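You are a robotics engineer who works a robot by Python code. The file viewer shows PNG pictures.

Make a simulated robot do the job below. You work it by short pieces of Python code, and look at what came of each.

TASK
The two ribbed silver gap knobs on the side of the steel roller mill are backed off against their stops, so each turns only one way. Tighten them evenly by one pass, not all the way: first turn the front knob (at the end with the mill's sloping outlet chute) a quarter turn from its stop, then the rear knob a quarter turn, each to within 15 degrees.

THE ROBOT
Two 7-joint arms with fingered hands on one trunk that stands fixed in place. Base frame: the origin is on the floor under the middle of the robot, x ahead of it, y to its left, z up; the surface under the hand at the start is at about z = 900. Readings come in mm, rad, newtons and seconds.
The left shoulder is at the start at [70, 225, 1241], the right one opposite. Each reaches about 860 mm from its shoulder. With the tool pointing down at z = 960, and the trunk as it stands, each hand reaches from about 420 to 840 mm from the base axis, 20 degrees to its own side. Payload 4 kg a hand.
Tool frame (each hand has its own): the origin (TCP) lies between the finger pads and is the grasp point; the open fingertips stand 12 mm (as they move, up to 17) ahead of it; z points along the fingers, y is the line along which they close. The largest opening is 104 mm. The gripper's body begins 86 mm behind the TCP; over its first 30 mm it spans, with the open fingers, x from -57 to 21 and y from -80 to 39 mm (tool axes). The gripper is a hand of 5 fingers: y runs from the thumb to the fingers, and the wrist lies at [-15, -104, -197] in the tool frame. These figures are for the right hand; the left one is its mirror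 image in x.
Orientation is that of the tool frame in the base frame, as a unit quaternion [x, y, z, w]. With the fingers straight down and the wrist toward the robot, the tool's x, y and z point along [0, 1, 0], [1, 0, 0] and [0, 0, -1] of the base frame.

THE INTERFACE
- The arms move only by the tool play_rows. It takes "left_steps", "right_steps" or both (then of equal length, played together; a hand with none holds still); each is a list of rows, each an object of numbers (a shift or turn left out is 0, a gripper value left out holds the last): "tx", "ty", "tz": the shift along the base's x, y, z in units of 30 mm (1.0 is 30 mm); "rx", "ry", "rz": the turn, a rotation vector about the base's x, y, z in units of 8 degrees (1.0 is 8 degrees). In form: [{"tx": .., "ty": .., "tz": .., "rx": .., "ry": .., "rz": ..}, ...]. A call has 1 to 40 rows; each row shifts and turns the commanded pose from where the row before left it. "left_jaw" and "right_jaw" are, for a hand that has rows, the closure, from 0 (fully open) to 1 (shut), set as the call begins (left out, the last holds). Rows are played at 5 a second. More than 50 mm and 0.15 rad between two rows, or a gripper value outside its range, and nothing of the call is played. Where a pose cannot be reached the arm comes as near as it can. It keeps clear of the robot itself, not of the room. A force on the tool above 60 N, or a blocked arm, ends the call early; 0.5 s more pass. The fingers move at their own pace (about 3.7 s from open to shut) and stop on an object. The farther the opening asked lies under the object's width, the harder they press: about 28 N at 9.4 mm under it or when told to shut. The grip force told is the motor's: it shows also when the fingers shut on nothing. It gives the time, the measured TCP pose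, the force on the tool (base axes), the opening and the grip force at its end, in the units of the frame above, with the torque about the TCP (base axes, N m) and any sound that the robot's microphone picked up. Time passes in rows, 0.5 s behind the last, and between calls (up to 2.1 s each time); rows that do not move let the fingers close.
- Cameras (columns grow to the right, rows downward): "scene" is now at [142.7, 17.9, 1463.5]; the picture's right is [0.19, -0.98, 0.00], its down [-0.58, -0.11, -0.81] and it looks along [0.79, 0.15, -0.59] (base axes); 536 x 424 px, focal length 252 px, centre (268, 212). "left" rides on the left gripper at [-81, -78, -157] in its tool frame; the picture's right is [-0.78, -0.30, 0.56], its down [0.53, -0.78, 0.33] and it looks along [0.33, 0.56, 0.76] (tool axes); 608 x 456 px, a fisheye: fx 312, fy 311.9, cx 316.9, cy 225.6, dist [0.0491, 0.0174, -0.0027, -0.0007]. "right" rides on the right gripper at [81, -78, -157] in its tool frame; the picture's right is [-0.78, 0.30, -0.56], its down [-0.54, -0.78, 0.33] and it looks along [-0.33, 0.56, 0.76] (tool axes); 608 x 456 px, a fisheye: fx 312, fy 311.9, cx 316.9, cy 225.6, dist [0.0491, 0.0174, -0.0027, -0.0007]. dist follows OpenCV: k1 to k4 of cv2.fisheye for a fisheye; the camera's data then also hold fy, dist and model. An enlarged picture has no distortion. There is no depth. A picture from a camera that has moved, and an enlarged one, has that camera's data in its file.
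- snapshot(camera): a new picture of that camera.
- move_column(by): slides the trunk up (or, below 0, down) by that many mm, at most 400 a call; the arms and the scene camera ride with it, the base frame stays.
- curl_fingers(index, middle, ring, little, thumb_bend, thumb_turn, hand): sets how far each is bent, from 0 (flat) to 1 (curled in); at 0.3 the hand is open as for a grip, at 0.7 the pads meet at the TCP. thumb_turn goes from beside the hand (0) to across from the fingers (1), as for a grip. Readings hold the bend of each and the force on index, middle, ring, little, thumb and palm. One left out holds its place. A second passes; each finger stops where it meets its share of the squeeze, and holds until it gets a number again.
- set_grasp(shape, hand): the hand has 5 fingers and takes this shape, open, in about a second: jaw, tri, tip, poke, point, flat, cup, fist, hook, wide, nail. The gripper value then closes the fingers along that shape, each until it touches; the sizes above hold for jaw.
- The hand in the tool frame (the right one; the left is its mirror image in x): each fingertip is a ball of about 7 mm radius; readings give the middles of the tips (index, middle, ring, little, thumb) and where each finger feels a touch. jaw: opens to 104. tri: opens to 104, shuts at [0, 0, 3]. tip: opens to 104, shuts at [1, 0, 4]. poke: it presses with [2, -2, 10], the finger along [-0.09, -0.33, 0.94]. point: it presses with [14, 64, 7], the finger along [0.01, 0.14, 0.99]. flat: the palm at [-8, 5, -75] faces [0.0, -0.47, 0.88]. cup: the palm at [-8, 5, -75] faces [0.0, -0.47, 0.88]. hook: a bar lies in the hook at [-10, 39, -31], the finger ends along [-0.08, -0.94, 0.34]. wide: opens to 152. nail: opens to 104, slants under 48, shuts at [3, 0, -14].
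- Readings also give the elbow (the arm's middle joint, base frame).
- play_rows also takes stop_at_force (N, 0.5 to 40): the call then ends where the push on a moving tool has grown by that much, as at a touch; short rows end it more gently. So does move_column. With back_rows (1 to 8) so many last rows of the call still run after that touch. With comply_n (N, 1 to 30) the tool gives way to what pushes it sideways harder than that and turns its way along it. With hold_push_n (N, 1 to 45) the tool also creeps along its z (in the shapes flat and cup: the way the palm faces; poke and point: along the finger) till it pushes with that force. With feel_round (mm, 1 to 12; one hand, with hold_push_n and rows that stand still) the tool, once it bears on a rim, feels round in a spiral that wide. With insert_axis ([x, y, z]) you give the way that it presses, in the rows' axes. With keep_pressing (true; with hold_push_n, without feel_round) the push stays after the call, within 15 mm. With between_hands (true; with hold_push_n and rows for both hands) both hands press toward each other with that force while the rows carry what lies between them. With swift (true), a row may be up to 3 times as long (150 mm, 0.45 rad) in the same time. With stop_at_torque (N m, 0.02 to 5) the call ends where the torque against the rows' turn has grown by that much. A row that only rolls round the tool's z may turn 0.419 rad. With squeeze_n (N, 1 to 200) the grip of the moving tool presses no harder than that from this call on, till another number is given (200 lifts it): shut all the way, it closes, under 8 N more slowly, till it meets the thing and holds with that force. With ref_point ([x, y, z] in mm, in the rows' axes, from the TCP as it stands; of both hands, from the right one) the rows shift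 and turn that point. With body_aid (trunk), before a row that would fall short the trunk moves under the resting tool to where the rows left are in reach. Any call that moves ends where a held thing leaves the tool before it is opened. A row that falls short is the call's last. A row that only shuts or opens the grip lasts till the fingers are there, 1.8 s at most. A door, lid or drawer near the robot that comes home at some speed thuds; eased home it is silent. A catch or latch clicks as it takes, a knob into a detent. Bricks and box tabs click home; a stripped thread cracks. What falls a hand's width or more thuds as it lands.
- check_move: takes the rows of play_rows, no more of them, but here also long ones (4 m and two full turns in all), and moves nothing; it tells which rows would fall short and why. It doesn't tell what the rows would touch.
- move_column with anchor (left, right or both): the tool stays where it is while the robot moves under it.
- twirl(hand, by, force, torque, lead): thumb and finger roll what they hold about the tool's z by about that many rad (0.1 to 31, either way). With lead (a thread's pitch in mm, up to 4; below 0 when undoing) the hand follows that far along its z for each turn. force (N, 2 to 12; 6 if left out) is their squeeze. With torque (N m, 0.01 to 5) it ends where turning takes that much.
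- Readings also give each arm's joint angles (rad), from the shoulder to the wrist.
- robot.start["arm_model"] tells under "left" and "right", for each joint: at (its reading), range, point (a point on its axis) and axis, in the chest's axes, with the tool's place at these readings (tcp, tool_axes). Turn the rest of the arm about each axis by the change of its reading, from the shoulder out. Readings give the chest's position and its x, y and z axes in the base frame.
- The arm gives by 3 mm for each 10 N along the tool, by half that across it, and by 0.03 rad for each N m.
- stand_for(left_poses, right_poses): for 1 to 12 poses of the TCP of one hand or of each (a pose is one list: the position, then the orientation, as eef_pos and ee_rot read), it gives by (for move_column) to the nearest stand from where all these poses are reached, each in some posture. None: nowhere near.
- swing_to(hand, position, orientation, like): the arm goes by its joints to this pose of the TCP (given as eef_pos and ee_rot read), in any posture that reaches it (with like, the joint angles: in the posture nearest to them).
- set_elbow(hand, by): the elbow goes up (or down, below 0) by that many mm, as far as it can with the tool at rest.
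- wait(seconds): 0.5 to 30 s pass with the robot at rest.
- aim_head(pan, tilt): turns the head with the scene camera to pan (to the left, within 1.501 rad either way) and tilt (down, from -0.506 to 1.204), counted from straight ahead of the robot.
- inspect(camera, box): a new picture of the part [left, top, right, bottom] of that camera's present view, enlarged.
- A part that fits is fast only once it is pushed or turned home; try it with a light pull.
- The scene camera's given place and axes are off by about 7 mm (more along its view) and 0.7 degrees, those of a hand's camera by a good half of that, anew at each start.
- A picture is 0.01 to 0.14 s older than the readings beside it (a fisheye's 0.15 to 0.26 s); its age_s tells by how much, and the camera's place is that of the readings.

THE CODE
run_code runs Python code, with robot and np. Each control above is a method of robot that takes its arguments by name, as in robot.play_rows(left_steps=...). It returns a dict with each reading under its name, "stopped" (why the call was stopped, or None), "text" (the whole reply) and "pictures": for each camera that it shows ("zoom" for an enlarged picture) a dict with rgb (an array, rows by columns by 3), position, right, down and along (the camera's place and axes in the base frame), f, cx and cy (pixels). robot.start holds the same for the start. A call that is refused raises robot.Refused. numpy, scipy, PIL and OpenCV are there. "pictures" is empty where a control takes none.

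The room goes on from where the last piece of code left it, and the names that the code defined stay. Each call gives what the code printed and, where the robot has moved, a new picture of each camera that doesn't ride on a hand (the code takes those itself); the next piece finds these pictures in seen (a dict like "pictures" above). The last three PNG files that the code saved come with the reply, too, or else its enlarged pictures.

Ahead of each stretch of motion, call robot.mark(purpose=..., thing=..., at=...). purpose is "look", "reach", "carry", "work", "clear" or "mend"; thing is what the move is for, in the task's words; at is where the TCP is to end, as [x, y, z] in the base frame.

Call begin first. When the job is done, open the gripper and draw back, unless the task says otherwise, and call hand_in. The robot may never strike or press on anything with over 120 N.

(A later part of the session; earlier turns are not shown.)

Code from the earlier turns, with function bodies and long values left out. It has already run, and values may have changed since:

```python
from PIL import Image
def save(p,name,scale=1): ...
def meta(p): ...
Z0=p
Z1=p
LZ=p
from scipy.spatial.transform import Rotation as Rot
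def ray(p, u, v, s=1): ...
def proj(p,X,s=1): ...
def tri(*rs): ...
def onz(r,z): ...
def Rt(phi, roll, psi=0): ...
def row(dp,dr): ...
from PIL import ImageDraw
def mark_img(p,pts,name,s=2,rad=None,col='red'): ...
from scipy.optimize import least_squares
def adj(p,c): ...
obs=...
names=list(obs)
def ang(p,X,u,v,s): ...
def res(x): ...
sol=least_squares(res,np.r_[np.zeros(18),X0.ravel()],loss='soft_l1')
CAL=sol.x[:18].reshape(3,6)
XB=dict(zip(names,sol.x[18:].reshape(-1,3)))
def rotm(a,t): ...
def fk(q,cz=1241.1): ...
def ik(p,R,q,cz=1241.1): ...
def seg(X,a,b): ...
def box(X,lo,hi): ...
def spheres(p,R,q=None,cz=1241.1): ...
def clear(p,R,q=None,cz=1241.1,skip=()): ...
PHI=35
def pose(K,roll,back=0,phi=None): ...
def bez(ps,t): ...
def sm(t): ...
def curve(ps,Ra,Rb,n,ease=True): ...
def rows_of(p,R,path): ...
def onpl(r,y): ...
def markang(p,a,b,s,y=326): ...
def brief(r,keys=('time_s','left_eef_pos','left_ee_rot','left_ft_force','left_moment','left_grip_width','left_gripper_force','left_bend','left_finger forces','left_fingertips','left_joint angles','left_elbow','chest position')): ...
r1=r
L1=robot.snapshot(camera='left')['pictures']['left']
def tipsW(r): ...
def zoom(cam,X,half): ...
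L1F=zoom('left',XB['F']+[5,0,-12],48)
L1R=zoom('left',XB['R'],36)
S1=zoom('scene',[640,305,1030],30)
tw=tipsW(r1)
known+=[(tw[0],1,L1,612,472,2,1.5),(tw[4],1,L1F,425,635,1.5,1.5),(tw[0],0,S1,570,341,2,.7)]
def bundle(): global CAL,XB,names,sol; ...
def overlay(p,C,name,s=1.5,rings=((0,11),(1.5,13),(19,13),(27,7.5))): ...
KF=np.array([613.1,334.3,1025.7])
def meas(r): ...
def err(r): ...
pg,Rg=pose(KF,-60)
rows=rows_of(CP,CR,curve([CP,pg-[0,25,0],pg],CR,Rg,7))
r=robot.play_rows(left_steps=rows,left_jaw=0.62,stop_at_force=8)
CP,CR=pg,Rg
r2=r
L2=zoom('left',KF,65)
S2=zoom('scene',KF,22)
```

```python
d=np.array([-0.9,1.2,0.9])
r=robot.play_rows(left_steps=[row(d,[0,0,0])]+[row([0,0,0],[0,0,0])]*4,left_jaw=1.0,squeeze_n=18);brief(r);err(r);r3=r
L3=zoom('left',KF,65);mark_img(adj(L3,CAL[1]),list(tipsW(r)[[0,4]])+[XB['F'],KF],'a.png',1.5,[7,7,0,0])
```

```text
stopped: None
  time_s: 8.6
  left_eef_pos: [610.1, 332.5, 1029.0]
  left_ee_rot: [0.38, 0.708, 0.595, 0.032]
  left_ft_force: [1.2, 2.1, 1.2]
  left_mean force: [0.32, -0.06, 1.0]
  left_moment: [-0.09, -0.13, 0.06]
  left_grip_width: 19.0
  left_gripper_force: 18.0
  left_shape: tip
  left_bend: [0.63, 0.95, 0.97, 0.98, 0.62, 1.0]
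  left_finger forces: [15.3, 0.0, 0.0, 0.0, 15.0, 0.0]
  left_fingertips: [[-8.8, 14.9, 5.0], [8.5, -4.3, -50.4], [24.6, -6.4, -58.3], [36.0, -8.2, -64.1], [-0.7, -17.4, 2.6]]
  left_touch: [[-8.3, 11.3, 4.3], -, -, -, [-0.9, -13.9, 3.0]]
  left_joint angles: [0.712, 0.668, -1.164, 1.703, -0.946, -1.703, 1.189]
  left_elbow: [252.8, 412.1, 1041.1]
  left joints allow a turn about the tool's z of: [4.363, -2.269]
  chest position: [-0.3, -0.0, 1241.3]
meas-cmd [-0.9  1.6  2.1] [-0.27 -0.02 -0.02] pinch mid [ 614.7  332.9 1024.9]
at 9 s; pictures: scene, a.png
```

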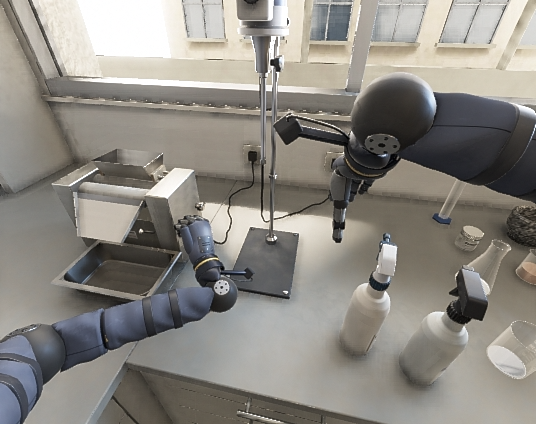

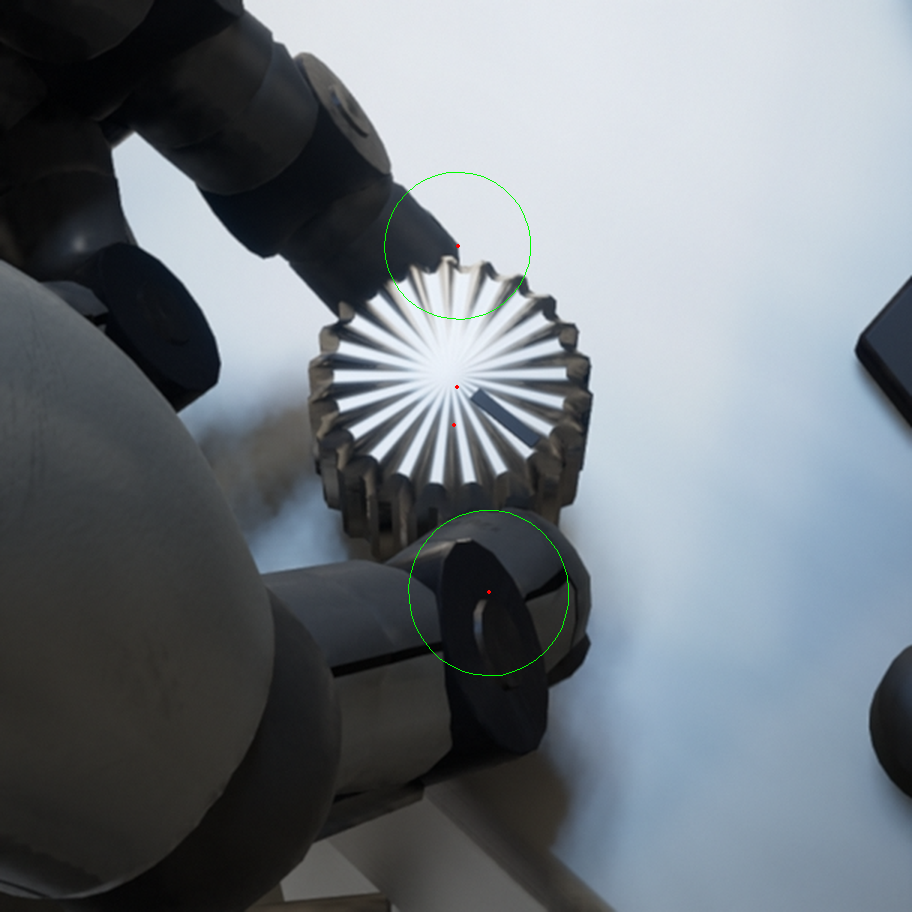

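```python
z=robot.snapshot(camera='left');print(z['text'])
L3=zoom('left',KF,65);mark_img(adj(L3,CAL[1]),list(tipsW(r)[[0,4]])+[XB['F'],KF],'a.png',1.5,[7,7,0,0])
R3=robot.inspect(camera='right',box=[0,45,50,95])['pictures']['zoom'];save(R3,'b.png',1.5)
```

```text
taken
at 9 s; pictures: a.png, b.png
```

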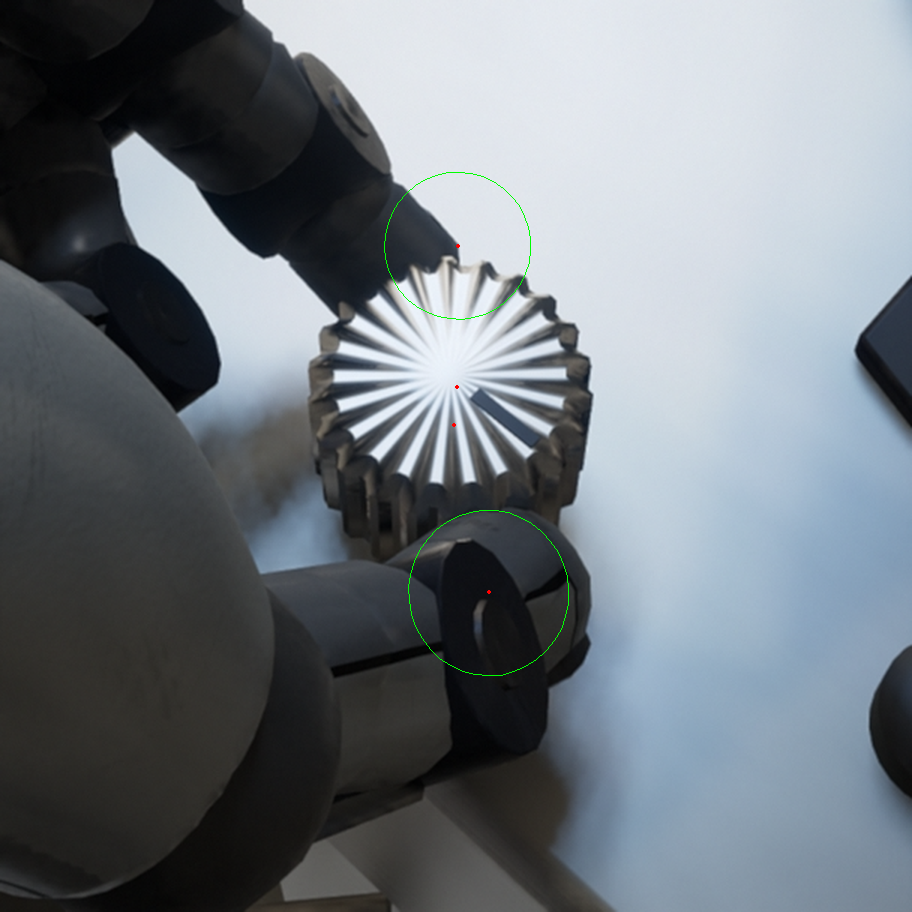

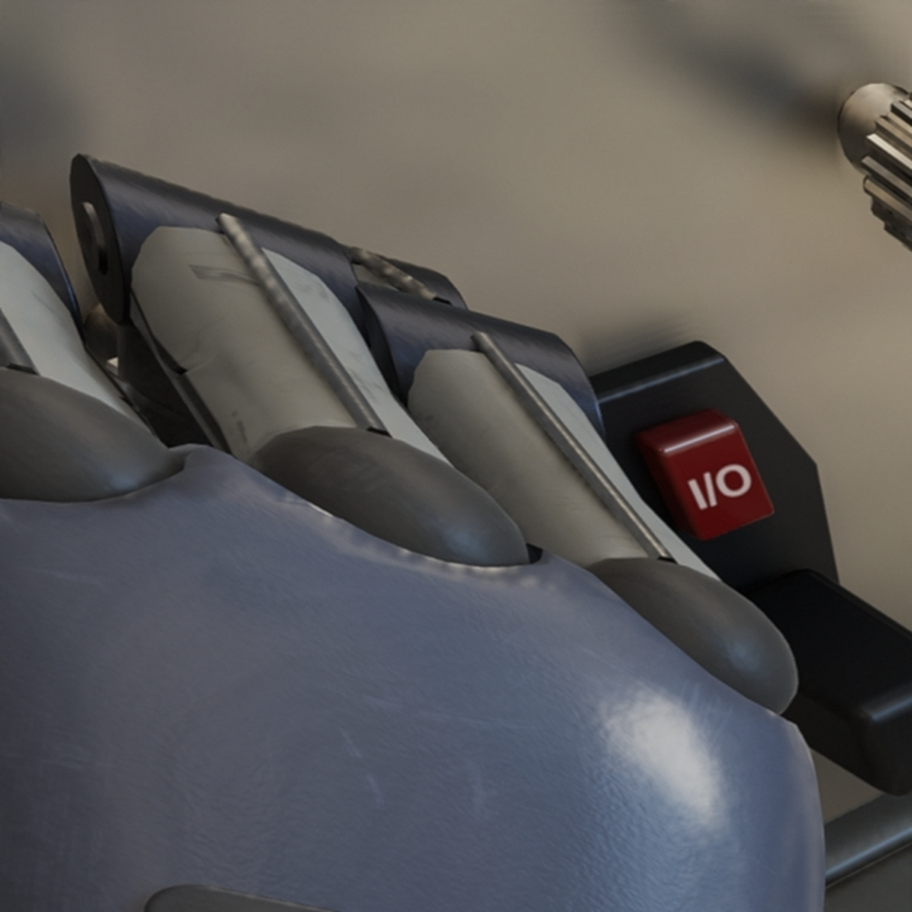

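```python
CP=CP+np.array([-0.3,0.8,1.2])  # best estimate of where the tool stands
KF=np.array([613.0,334.5,1026.5])
def turn_rows(K,degs):
    global CP,CR
    path=[];tot=0
    for dg in degs:
        tot+=dg;Ry=Rot.from_rotvec([0,np.radians(tot),0]);path.append((K+Ry.apply(CP-K),Ry*CR))
    rows=rows_of(CP,CR,path);CP,CR=path[-1];return rows
def rollof(r):
    R=meas(r)[1]*Rt(PHI,0).inv();return np.degrees(R.as_rotvec()).round(1)
robot.mark(purpose='work',thing='front gap knob',at=pose(KF,30)[0].round(1).tolist())
r=robot.play_rows(left_steps=turn_rows(KF,[2,3,3,3,3]),stop_at_torque=0.15);brief(r);err(r);r4=r;print(rollof(r))
L4=zoom('left',KF,65);mark_img(adj(L4,CAL[1]),list(tipsW(r)[[0,4]])+[XB['F'],KF],'a.png',1.5,[7,7,0,0])
```

```text
stopped: None
  time_s: 10.1
  left_eef_pos: [613.6, 328.7, 1028.3]
  left_ee_rot: [0.453, 0.702, 0.547, -0.054]
  left_ft_force: [7.3, -0.8, -1.2]
  left_moment: [0.17, -0.02, -0.18]
  left_grip_width: 15.1
  left_gripper_force: 18.5
  left_shape: tip
  left_bend: [0.64, 1.0, 1.0, 1.0, 0.62, 0.99]
  left_finger forces: [19.8, 0.0, 0.0, 0.0, 16.6, 0.0]
  left_fingertips: [[-0.8, 13.6, 4.4], [8.9, -2.8, -58.3], [25.3, -4.1, -66.2], [36.3, -5.0, -71.4], [-5.3, -18.3, 3.0]]
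  left_touch: [[-1.5, 9.9, 3.4], -, -, -, [-3.8, -13.6, 2.3]]
  left_joint angles: [0.757, 0.698, -1.138, 1.792, -0.726, -1.67, 0.96]
  left_elbow: [256.4, 424.5, 1053.9]
  left joints allow a turn about the tool's z of: [4.363, -2.443]
  chest position: [2.6, -0.8, 1241.2]
meas-cmd [ 2.4 -3.  -0.3] [ 0.2   0.03 -0.51] pinch mid [ 615.3  330.  1023.4]
[ -0.  -46.   -0.6]
at 10 s; pictures: scene, a.png
```

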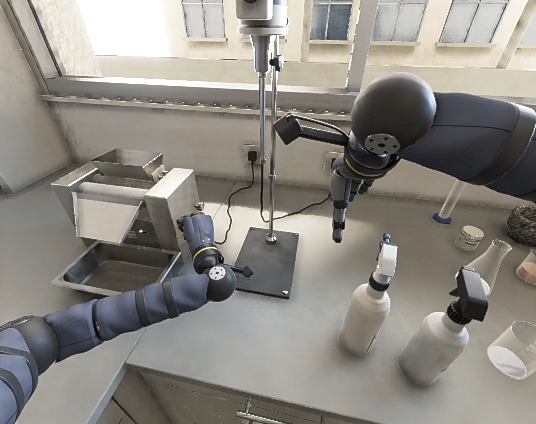

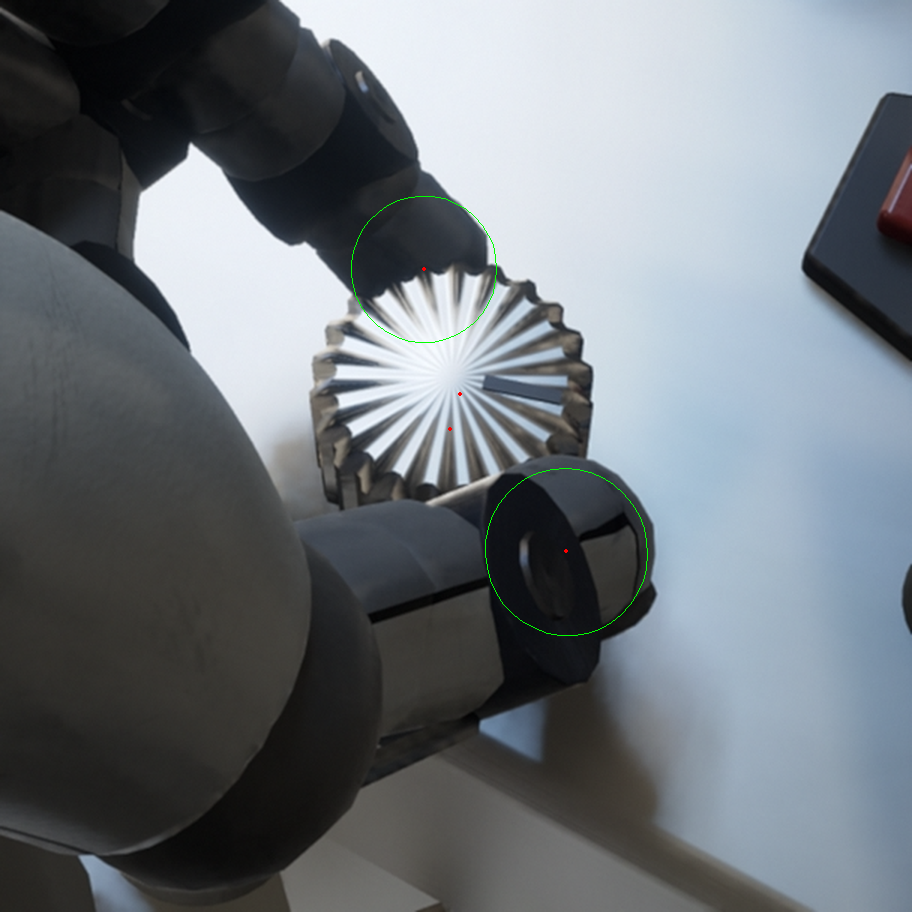

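```python
print('before',markang(adj(L3,CAL[1]),(475,394),(539,442),1.5,326.3))
print('now',markang(adj(L4,CAL[1]),(484,382),(565,397),1.5,326.3))
for p,uv in((L2,(443,378)),(L3,(448,373)),(L4,(451,378))): print(onpl(ray(adj(p,CAL[1]),*uv,1.5),326.3).round(1))
for rr in (r2,r3,r4):
    print(tipsW(rr)[[0,4]].round(1), meas(rr)[1].inv().apply(rr['left_ft_force']).round(1), meas(rr)[1].inv().apply(rr['left_moment']).round(2))
L4f=robot.snapshot(camera='left')['pictures']['left'];mark_img(adj(L4f,CAL[1]),[XB[k] for k in('F','R','btn','plug','tr','trb')],'a.png',2)
L4b=zoom('left',KF,65);save(L4b,'b.png',1.5)
```

```text
before (177.7, 7.2)
now (163.3, 7.4)
[ 613.6  326.3 1027.1]
[ 613.7  326.3 1027. ]
[ 614.2  326.3 1027. ]
[[ 627.   333.2 1046.8]
 [ 600.1  332.  1001.6]] [-0.6  0.1  0.8] [-0.01  0.01 -0.01]
[[ 626.3  331.6 1036.9]
 [ 603.2  334.2 1012.9]] [0.8 1.6 2. ] [ 0.01  0.01 -0.17]
[[ 625.4  331.7 1035.9]
 [ 605.2  328.3 1010.9]] [-5.4  4.2  2.9] [-0.21 -0.01  0.13]
at 10 s; pictures: a.png, b.png
```

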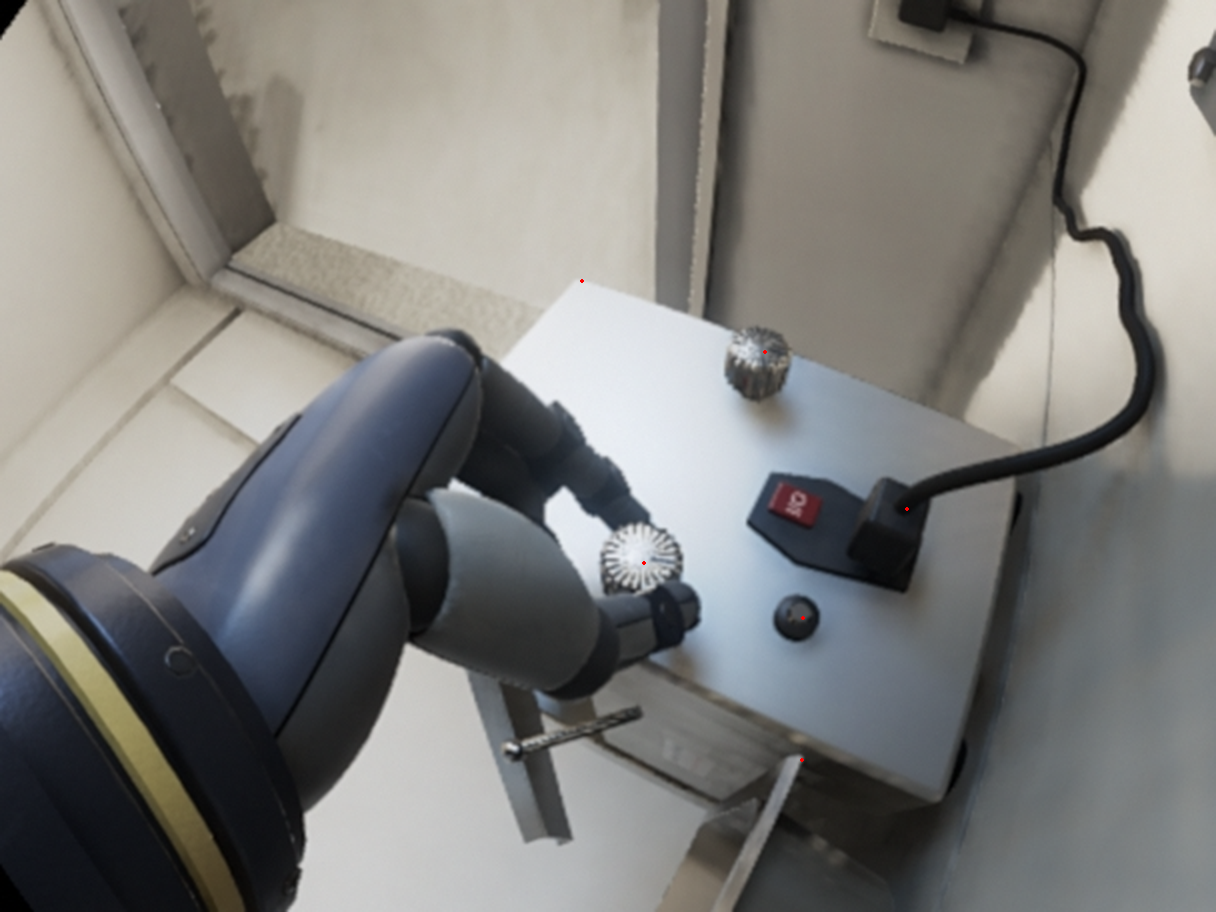

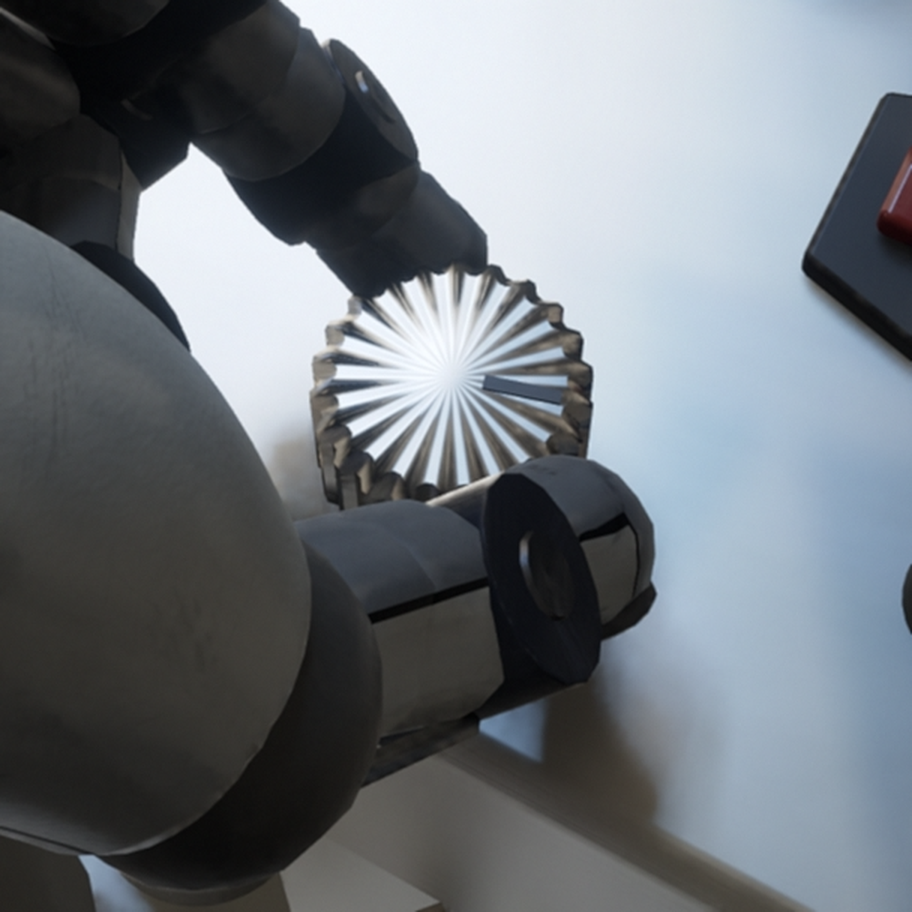

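```python
KF=np.array([613.8,334.5,1027.0])
robot.mark(purpose='mend',thing='front gap knob',at=pose(KF,22)[0].round(1).tolist())
Z=row([0,0,0],[0,0,0])
r=robot.play_rows(left_steps=[Z]*3,left_jaw=0.6);brief(r);err(r);r5=r;print(rollof(r))
L5=zoom('left',KF,65);mark_img(adj(L5,CAL[1]),list(tipsW(r)[[0,4]])+[KF],'a.png',1.5,[7,7,0])
```

```text
stopped: None
  time_s: 13.2
  left_eef_pos: [615.2, 328.7, 1027.5]
  left_ee_rot: [0.457, 0.698, 0.549, -0.05]
  left_ft_force: [-0.3, 0.4, 0.4]
  left_mean force: [0.39, -0.06, -0.46]
  left_moment: [-0.02, -0.01, -0.01]
  left_grip_width: 39.6
  left_gripper_force: 0.0
  left_shape: tip
  left_bend: [0.53, 0.93, 0.95, 0.96, 0.56, 1.0]
  left_finger forces: [0.1, 0.0, 0.0, 0.0, 0.0, 0.0]
  left_fingertips: [[0.3, 28.4, 4.1], [7.0, -4.0, -46.6], [25.1, -7.2, -56.0], [35.4, -7.5, -61.7], [-0.3, -29.1, 4.1]]
  left_joint angles: [0.757, 0.698, -1.14, 1.789, -0.73, -1.656, 0.96]
  left_elbow: [256.4, 424.5, 1053.9]
  left joints allow a turn about the tool's z of: [4.363, -2.443]
  chest position: [0.4, -0.6, 1241.5]
meas-cmd [ 4.  -3.  -1.1] [ 0.38 -0.12 -1.3 ] pinch mid [ 616.7  332.  1025.6]
[ -0.2 -46.1  -1.4]
at 13 s; pictures: scene, a.png
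```

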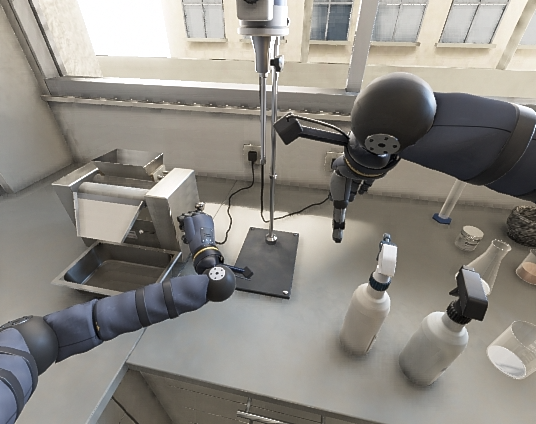

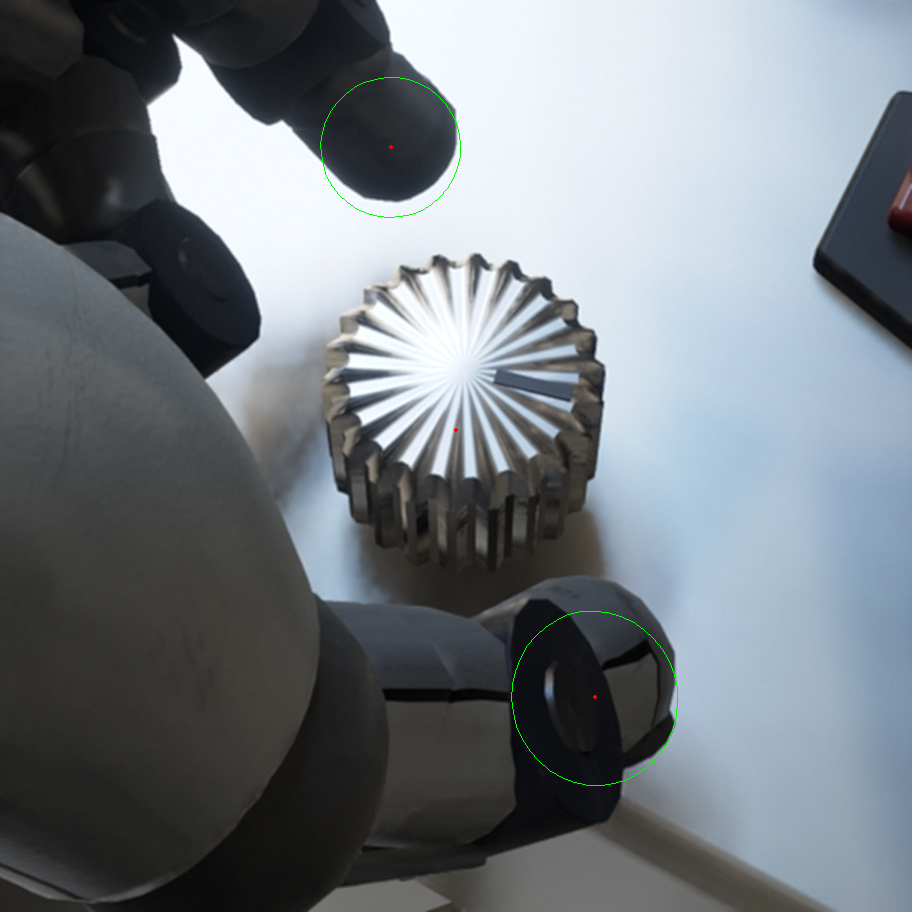

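```python
print('now',markang(adj(L5,CAL[1]),(495,376),(573,394),1.5,326.3))
r=robot.wait(seconds=0.5);brief(r);err(r);r6=r;print(rollof(r))
L6=zoom('left',KF,65);mark_img(adj(L6,CAL[1]),list(tipsW(r)[[0,4]])+[KF,KF-[0,8.2,0]],'a.png',1.5,[7,7,0,0])
for rr in (r1,r2,r3,r4,r5,r6):
    p,Rm,P,A=fk(np.array(rr['left_joint angles']));print((p-rr['left_eef_pos']).round(1),rr['chest position'])
```

```text
now (166.1, 7.2)
stopped: None
  time_s: 13.7
  left_eef_pos: [615.2, 328.7, 1027.4]
  left_ee_rot: [0.457, 0.698, 0.549, -0.05]
  left_ft_force: [0.3, 0.3, 0.3]
  left_mean force: [0.26, 0.03, 0.28]
  left_moment: [0.0, -0.01, -0.01]
  left_grip_width: 39.6
  left_gripper_force: 0.0
  left_shape: tip
  left_bend: [0.53, 0.93, 0.95, 0.96, 0.56, 1.0]
  left_finger forces: [0.1, 0.0, 0.0, 0.1, 0.1, 0.0]
  left_fingertips: [[0.3, 28.4, 4.1], [7.0, -4.0, -46.6], [24.8, -7.2, -55.4], [35.4, -7.5, -61.7], [-0.3, -29.1, 4.1]]
  left_joint angles: [0.757, 0.698, -1.14, 1.789, -0.73, -1.656, 0.96]
  left_elbow: [256.4, 424.5, 1053.9]
  chest position: [0.4, -0.6, 1241.5]
meas-cmd [ 4.  -3.  -1.2] [ 0.38 -0.12 -1.3 ] pinch mid [ 616.7  332.  1025.5]
[ -0.2 -46.1  -1.4]
[-0.3  0.1 -0.9] [0.1, -0.0, 1241.3]
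[-1.6 -0.4  1. ] [0.2, 0.1, 1241.3]
[ 0.4 -1.  -1. ] [-0.3, -0.0, 1241.3]
[-0.8  1.1  0.1] [2.6, -0.8, 1241.2]
[-0.2 -0.6  0.7] [0.4, -0.6, 1241.5]
[-0.2 -0.6  0.8] [0.4, -0.6, 1241.5]
at 14 s; pictures: scene, a.png
```

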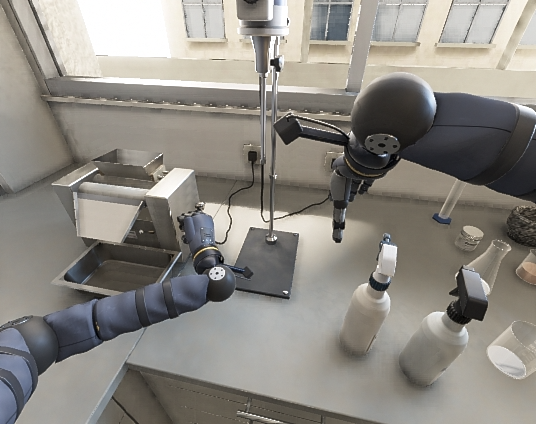

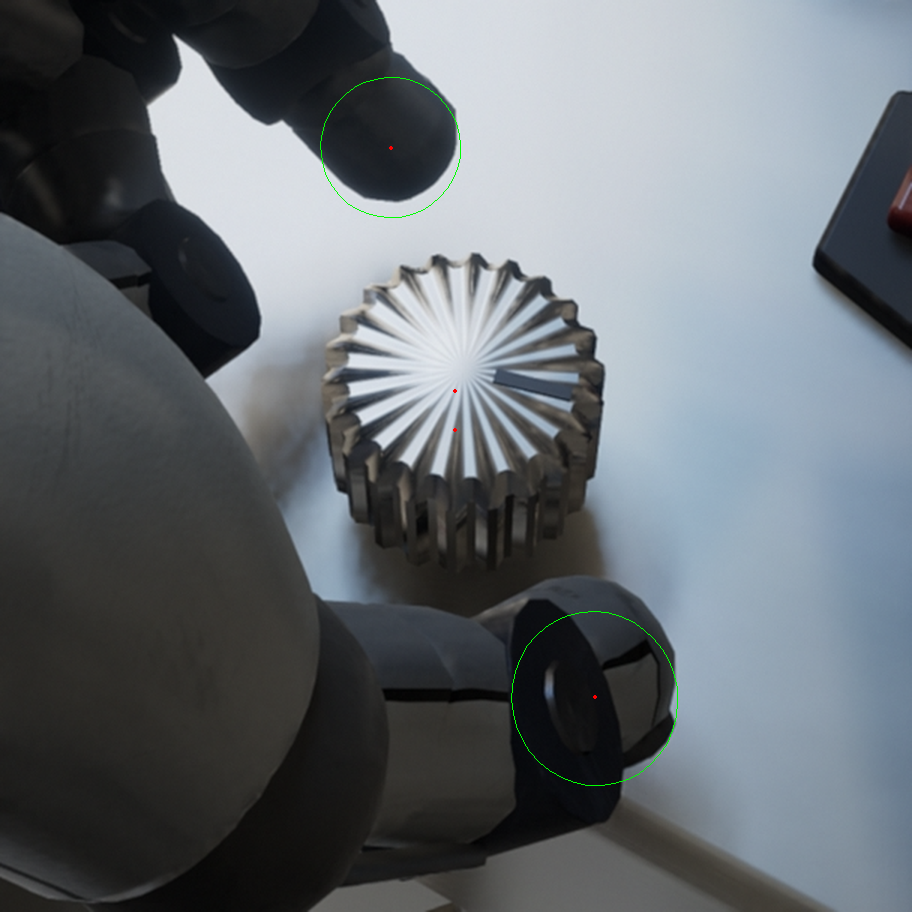

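```python
Z0b=robot.inspect(camera='scene',box=[40,130,250,310])['pictures']['zoom'];print(meta(Z0b))
Z1b=robot.inspect(camera='scene',box=[155,180,235,260])['pictures']['zoom']
def cmp(a,b,name,s=2):
    A=np.asarray(a['rgb']).mean(2);B=np.asarray(b['rgb']).mean(2);B=B*A.mean()/B.mean()
    Image.fromarray(np.clip(np.dstack([A,B,B]),0,255).astype(np.uint8)).resize((A.shape[1]*s,A.shape[0]*s),Image.LANCZOS).save(name)
cmp(Z0,Z0b,'a.png');cmp(Z1,Z1b,'b.png')
print(onpl(ray(adj(L6,CAL[1]),463,371,1.5),326.3).round(1))
L6f=robot.snapshot(camera='left')['pictures']['left'];mark_img(adj(L6f,CAL[1]),[XB[k] for k in('F','R','btn','plug','tr','trb','BL')],'c.png',2)
```

```text
{'position': [142.7, 17.7, 1463.9], 'right': [0.1871, -0.9823, 0.0], 'down': [-0.5786, -0.1102, -0.8081], 'along': [0.7939, 0.1512, -0.589], 'f': 594.0, 'cx': 557.7, 'cy': 193.2, 'age_s': 0.026}
[ 615.8  326.3 1027.3]
at 14 s; pictures: a.png, b.png, c.png
```

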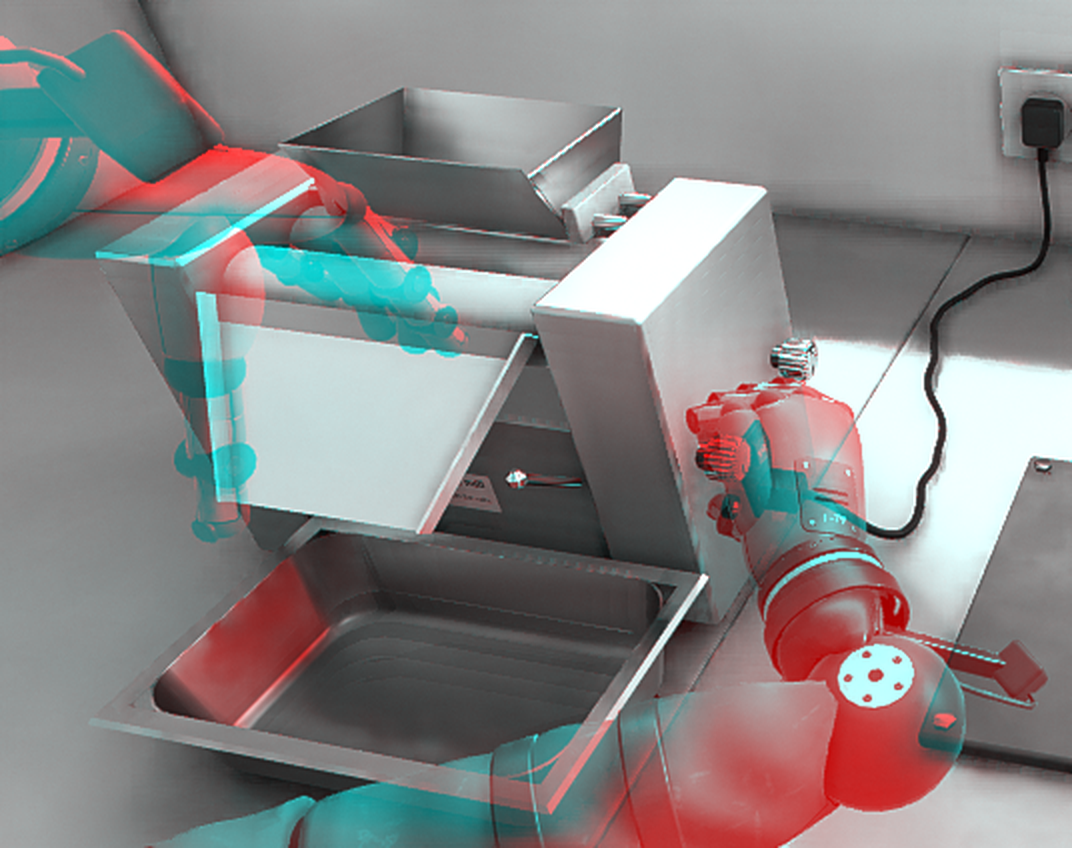

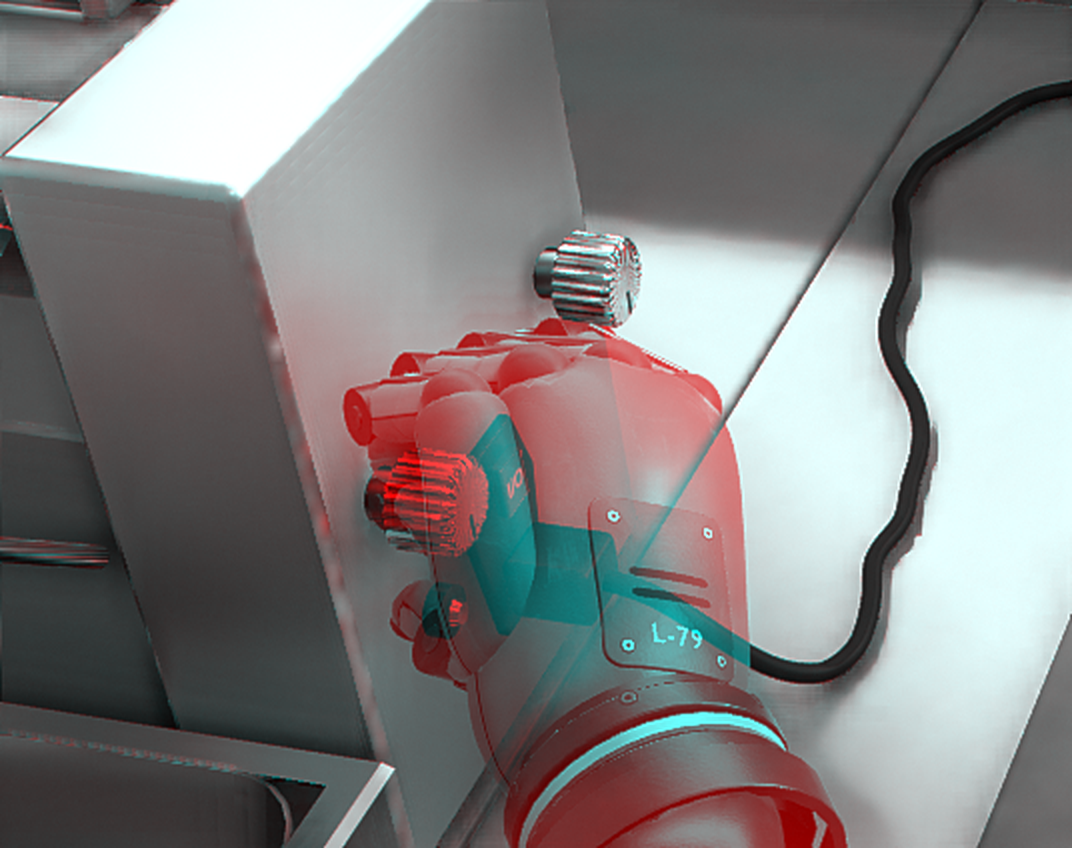

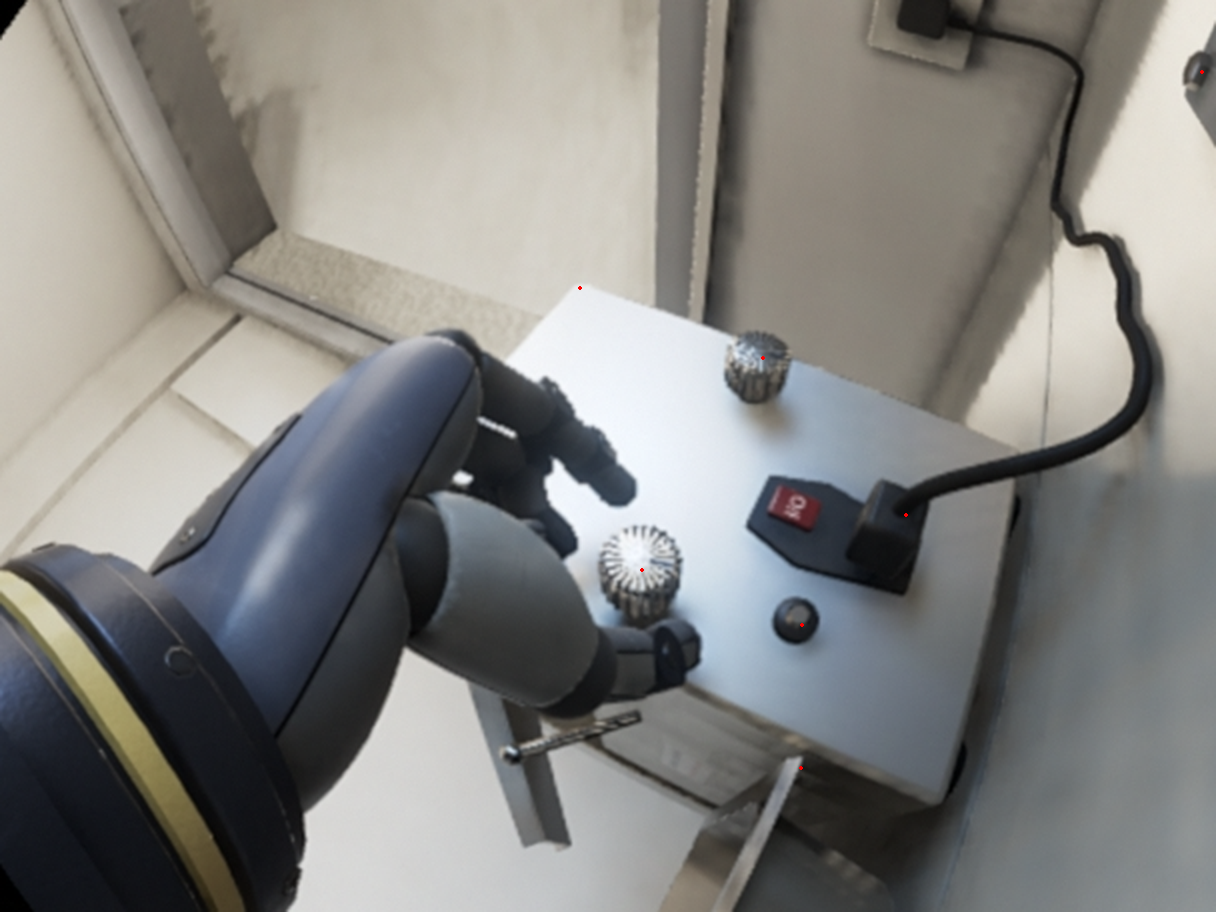

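```python
KF=np.array([614.2,334.8,1027.0])
CP,CR=meas(r6);CP=CP+[-1.2,0.3,0]
def roll_path(K,a,b,n,p0=None,R0=None,back=0):
    out=[]
    pa,Ra=pose(K,a)
    e=np.zeros(3) if p0 is None else p0-pa; er=np.zeros(3) if R0 is None else (R0*Ra.inv()).as_rotvec()
    for i in range(1,n+1):
        t=0.5*sm(i/n)+0.5*i/n;p,R=pose(K,a+(b-a)*t);w=max(0,1-i/4)
        out.append((p+e*w,Rot.from_rotvec(er*w)*R))
    return out
path=roll_path(KF,-46,24,11,CP,CR);rows=rows_of(CP,CR,path)
print(max(np.linalg.norm([r['rx'],r['ry'],r['rz']]) for r in rows))
q=np.array(r6['left_joint angles'])
for p,R in path: q,e=ik(p,R,q)
print(q.round(2),clear(p,R,q))
c=robot.check_move(left_steps=rows);print(c['text']);assert 'every row is in reach' in c['text']
r=robot.play_rows(left_steps=rows);CP,CR=path[-1];brief(r);err(r);r7=r;print(rollof(r))
L7=zoom('left',KF,65);mark_img(adj(L7,CAL[1]),list(tipsW(r)[[0,4]])+[KF,KF-[0,8.5,0]],'a.png',1.5,[7,7,0,0])
```

```text
0.9926746806912095
[ 1.1   0.51 -0.99  1.45  0.22 -1.92 -0.05] (35, 'mill', 'hand')
every row is in reach
left fingertips at the last pose, as now bent (base frame): [[637.0, 337.0, 1017.0], [623.0, 299.0, 1062.0], [627.0, 302.0, 1080.0], [632.0, 302.0, 1093.0], [585.0, 336.0, 1040.0]]
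stopped: None
  time_s: 16.3
  left_eef_pos: [611.2, 334.0, 1030.4]
  left_ee_rot: [0.674, 0.546, 0.19, -0.459]
  left_ft_force: [0.5, 0.5, 0.0]
  left_moment: [-0.01, 0.07, 0.02]
  left_grip_width: 39.6
  left_gripper_force: 0.0
  left_shape: tip
  left_bend: [0.53, 0.93, 0.95, 0.96, 0.56, 1.0]
  left_finger forces: [0.0, 0.0, 0.0, 0.1, 0.1, 0.1]
  left_fingertips: [[0.3, 28.4, 4.1], [7.0, -4.0, -46.6], [24.8, -7.2, -55.4], [35.4, -7.5, -61.7], [-0.3, -29.1, 4.1]]
  left_joint angles: [1.084, 0.504, -0.967, 1.452, 0.187, -1.948, -0.066]
  left_elbow: [337.5, 369.3, 1113.8]
  left joints allow a turn about the tool's z of: [1.571, -1.92]
  chest position: [1.6, -0.0, 1240.2]
meas-cmd [-4.   2.6  1.2] [1.16 0.32 0.64] pinch mid [ 609.9  337.4 1028.5]
[ 1.  24.3  0.9]
at 16 s; pictures: scene, a.png
```

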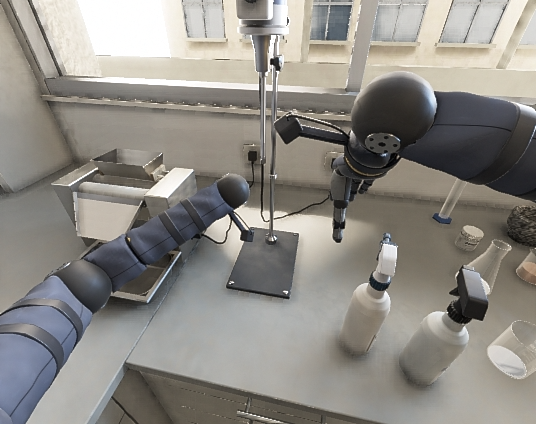

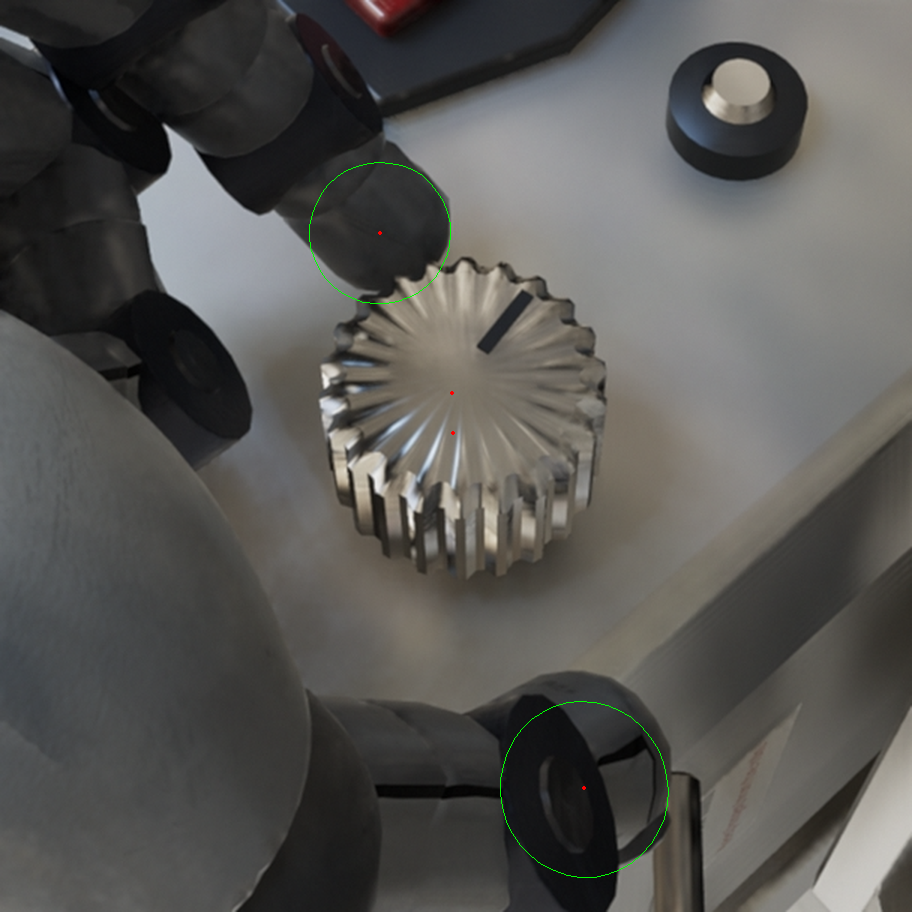

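```python
obs['F'][-1]=(1,L1F,295,397,1.5,.8);obs['R'][-1]=(1,L1R,434,464,1.5,.8);obs['btn'][-1]=(1,L1F,868,760,1.5,.8)
obs['F']+=[(1,L2,443,378,1.5,1),(1,L6,463,371,1.5,1),(1,L7,464,372,1.5,1)]
obs['btn']+=[(1,L7,742,85,1.5,1),(1,L6f,798,615,2,1.2)]
obs['R']+=[(1,L6f,760,351,2,1.2)];obs['tr']+=[(1,L6f,580,281,2,1.2)]
bundle()
print('mark',markang(adj(L7,CAL[1]),(483,350),(528,295),1.5,XB['F'][1]))
for p,uv in ((L1F,(295,397)),(L2,(443,378)),(L6,(463,371)),(L7,(464,372))): print(onpl(ray(adj(p,CAL[1]),*uv,1.5),XB['F'][1]).round(1))
p,R=meas(r7)
mark_img(adj(L7,CAL[1]),list(p+R.apply([[0,26.8,4.3],[0,-26.8,3.5]]))+[XB['F'],XB['F']+[0,8,0]],'a.png',1.5,[7,7,0,0])
overlay(adj(LZ,CAL[1]),[XB['F'],XB['R']],'b.png',rings=((0,11),(1.5,13),(16,13),(24,7.5)))
S7=zoom('scene',KF,22);save(S7,'c.png',2)
```

```text
[[-0.01  2.06  3.2   0.03 -0.15 -0.91]
 [ 0.46  2.13  2.46  0.01  0.2   0.37]
 [ 3.32  0.26  7.77 -0.23  0.15 -0.32]] 24.67622453858185
F [ 613.5  325.4 1025.8] [0.5 0.9 0.5]
R [ 714.4  326.3 1026.1] [0.9 1.  0.6]
tf [ 596.9  353.7 1125.9] [3.6 1.7 3. ]
tr [ 744.3  352.  1129.2] [1.3 1.4 1.1]
plug [665.9 320.1 958.1] [1.1 1.2 1. ]
btn [626.4 342.5 975.6] [0.8 1.1 0.9]
tip [ 607.8  118.7 1235.9] [10.8  4.2  6.8]
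collar [ 730.3  120.4 1145. ] [2.9 1.3 2.2]
trb [585.5 346.  957.5] [1.2 1.7 1.3]
trf [427.3 348.1 957.4] [1.9 2.  4. ]
cc [323.4 349.6 887.5] [1.9 2.5 6. ]
FL [547.6 191.9 915.7] [1.5 1.3 2.3]
FR [547.5  47.8 915.7] [1.6 1.3 2.3]
BL [775.3 191.7 915.7] [2.6 1.6 2.3]
BR [775.8  47.6 915.7] [2.7 1.6 2.3]
pole [730.2 120.4 926.1] [2.8 1.3 3.4]
mark (168.9, 6.8)
[ 612.8  325.4 1024.6]
[ 612.9  325.4 1025.9]
[ 614.9  325.4 1026.4]
[ 613.8  325.4 1025.5]
at 16 s; pictures: a.png, b.png, c.png
```

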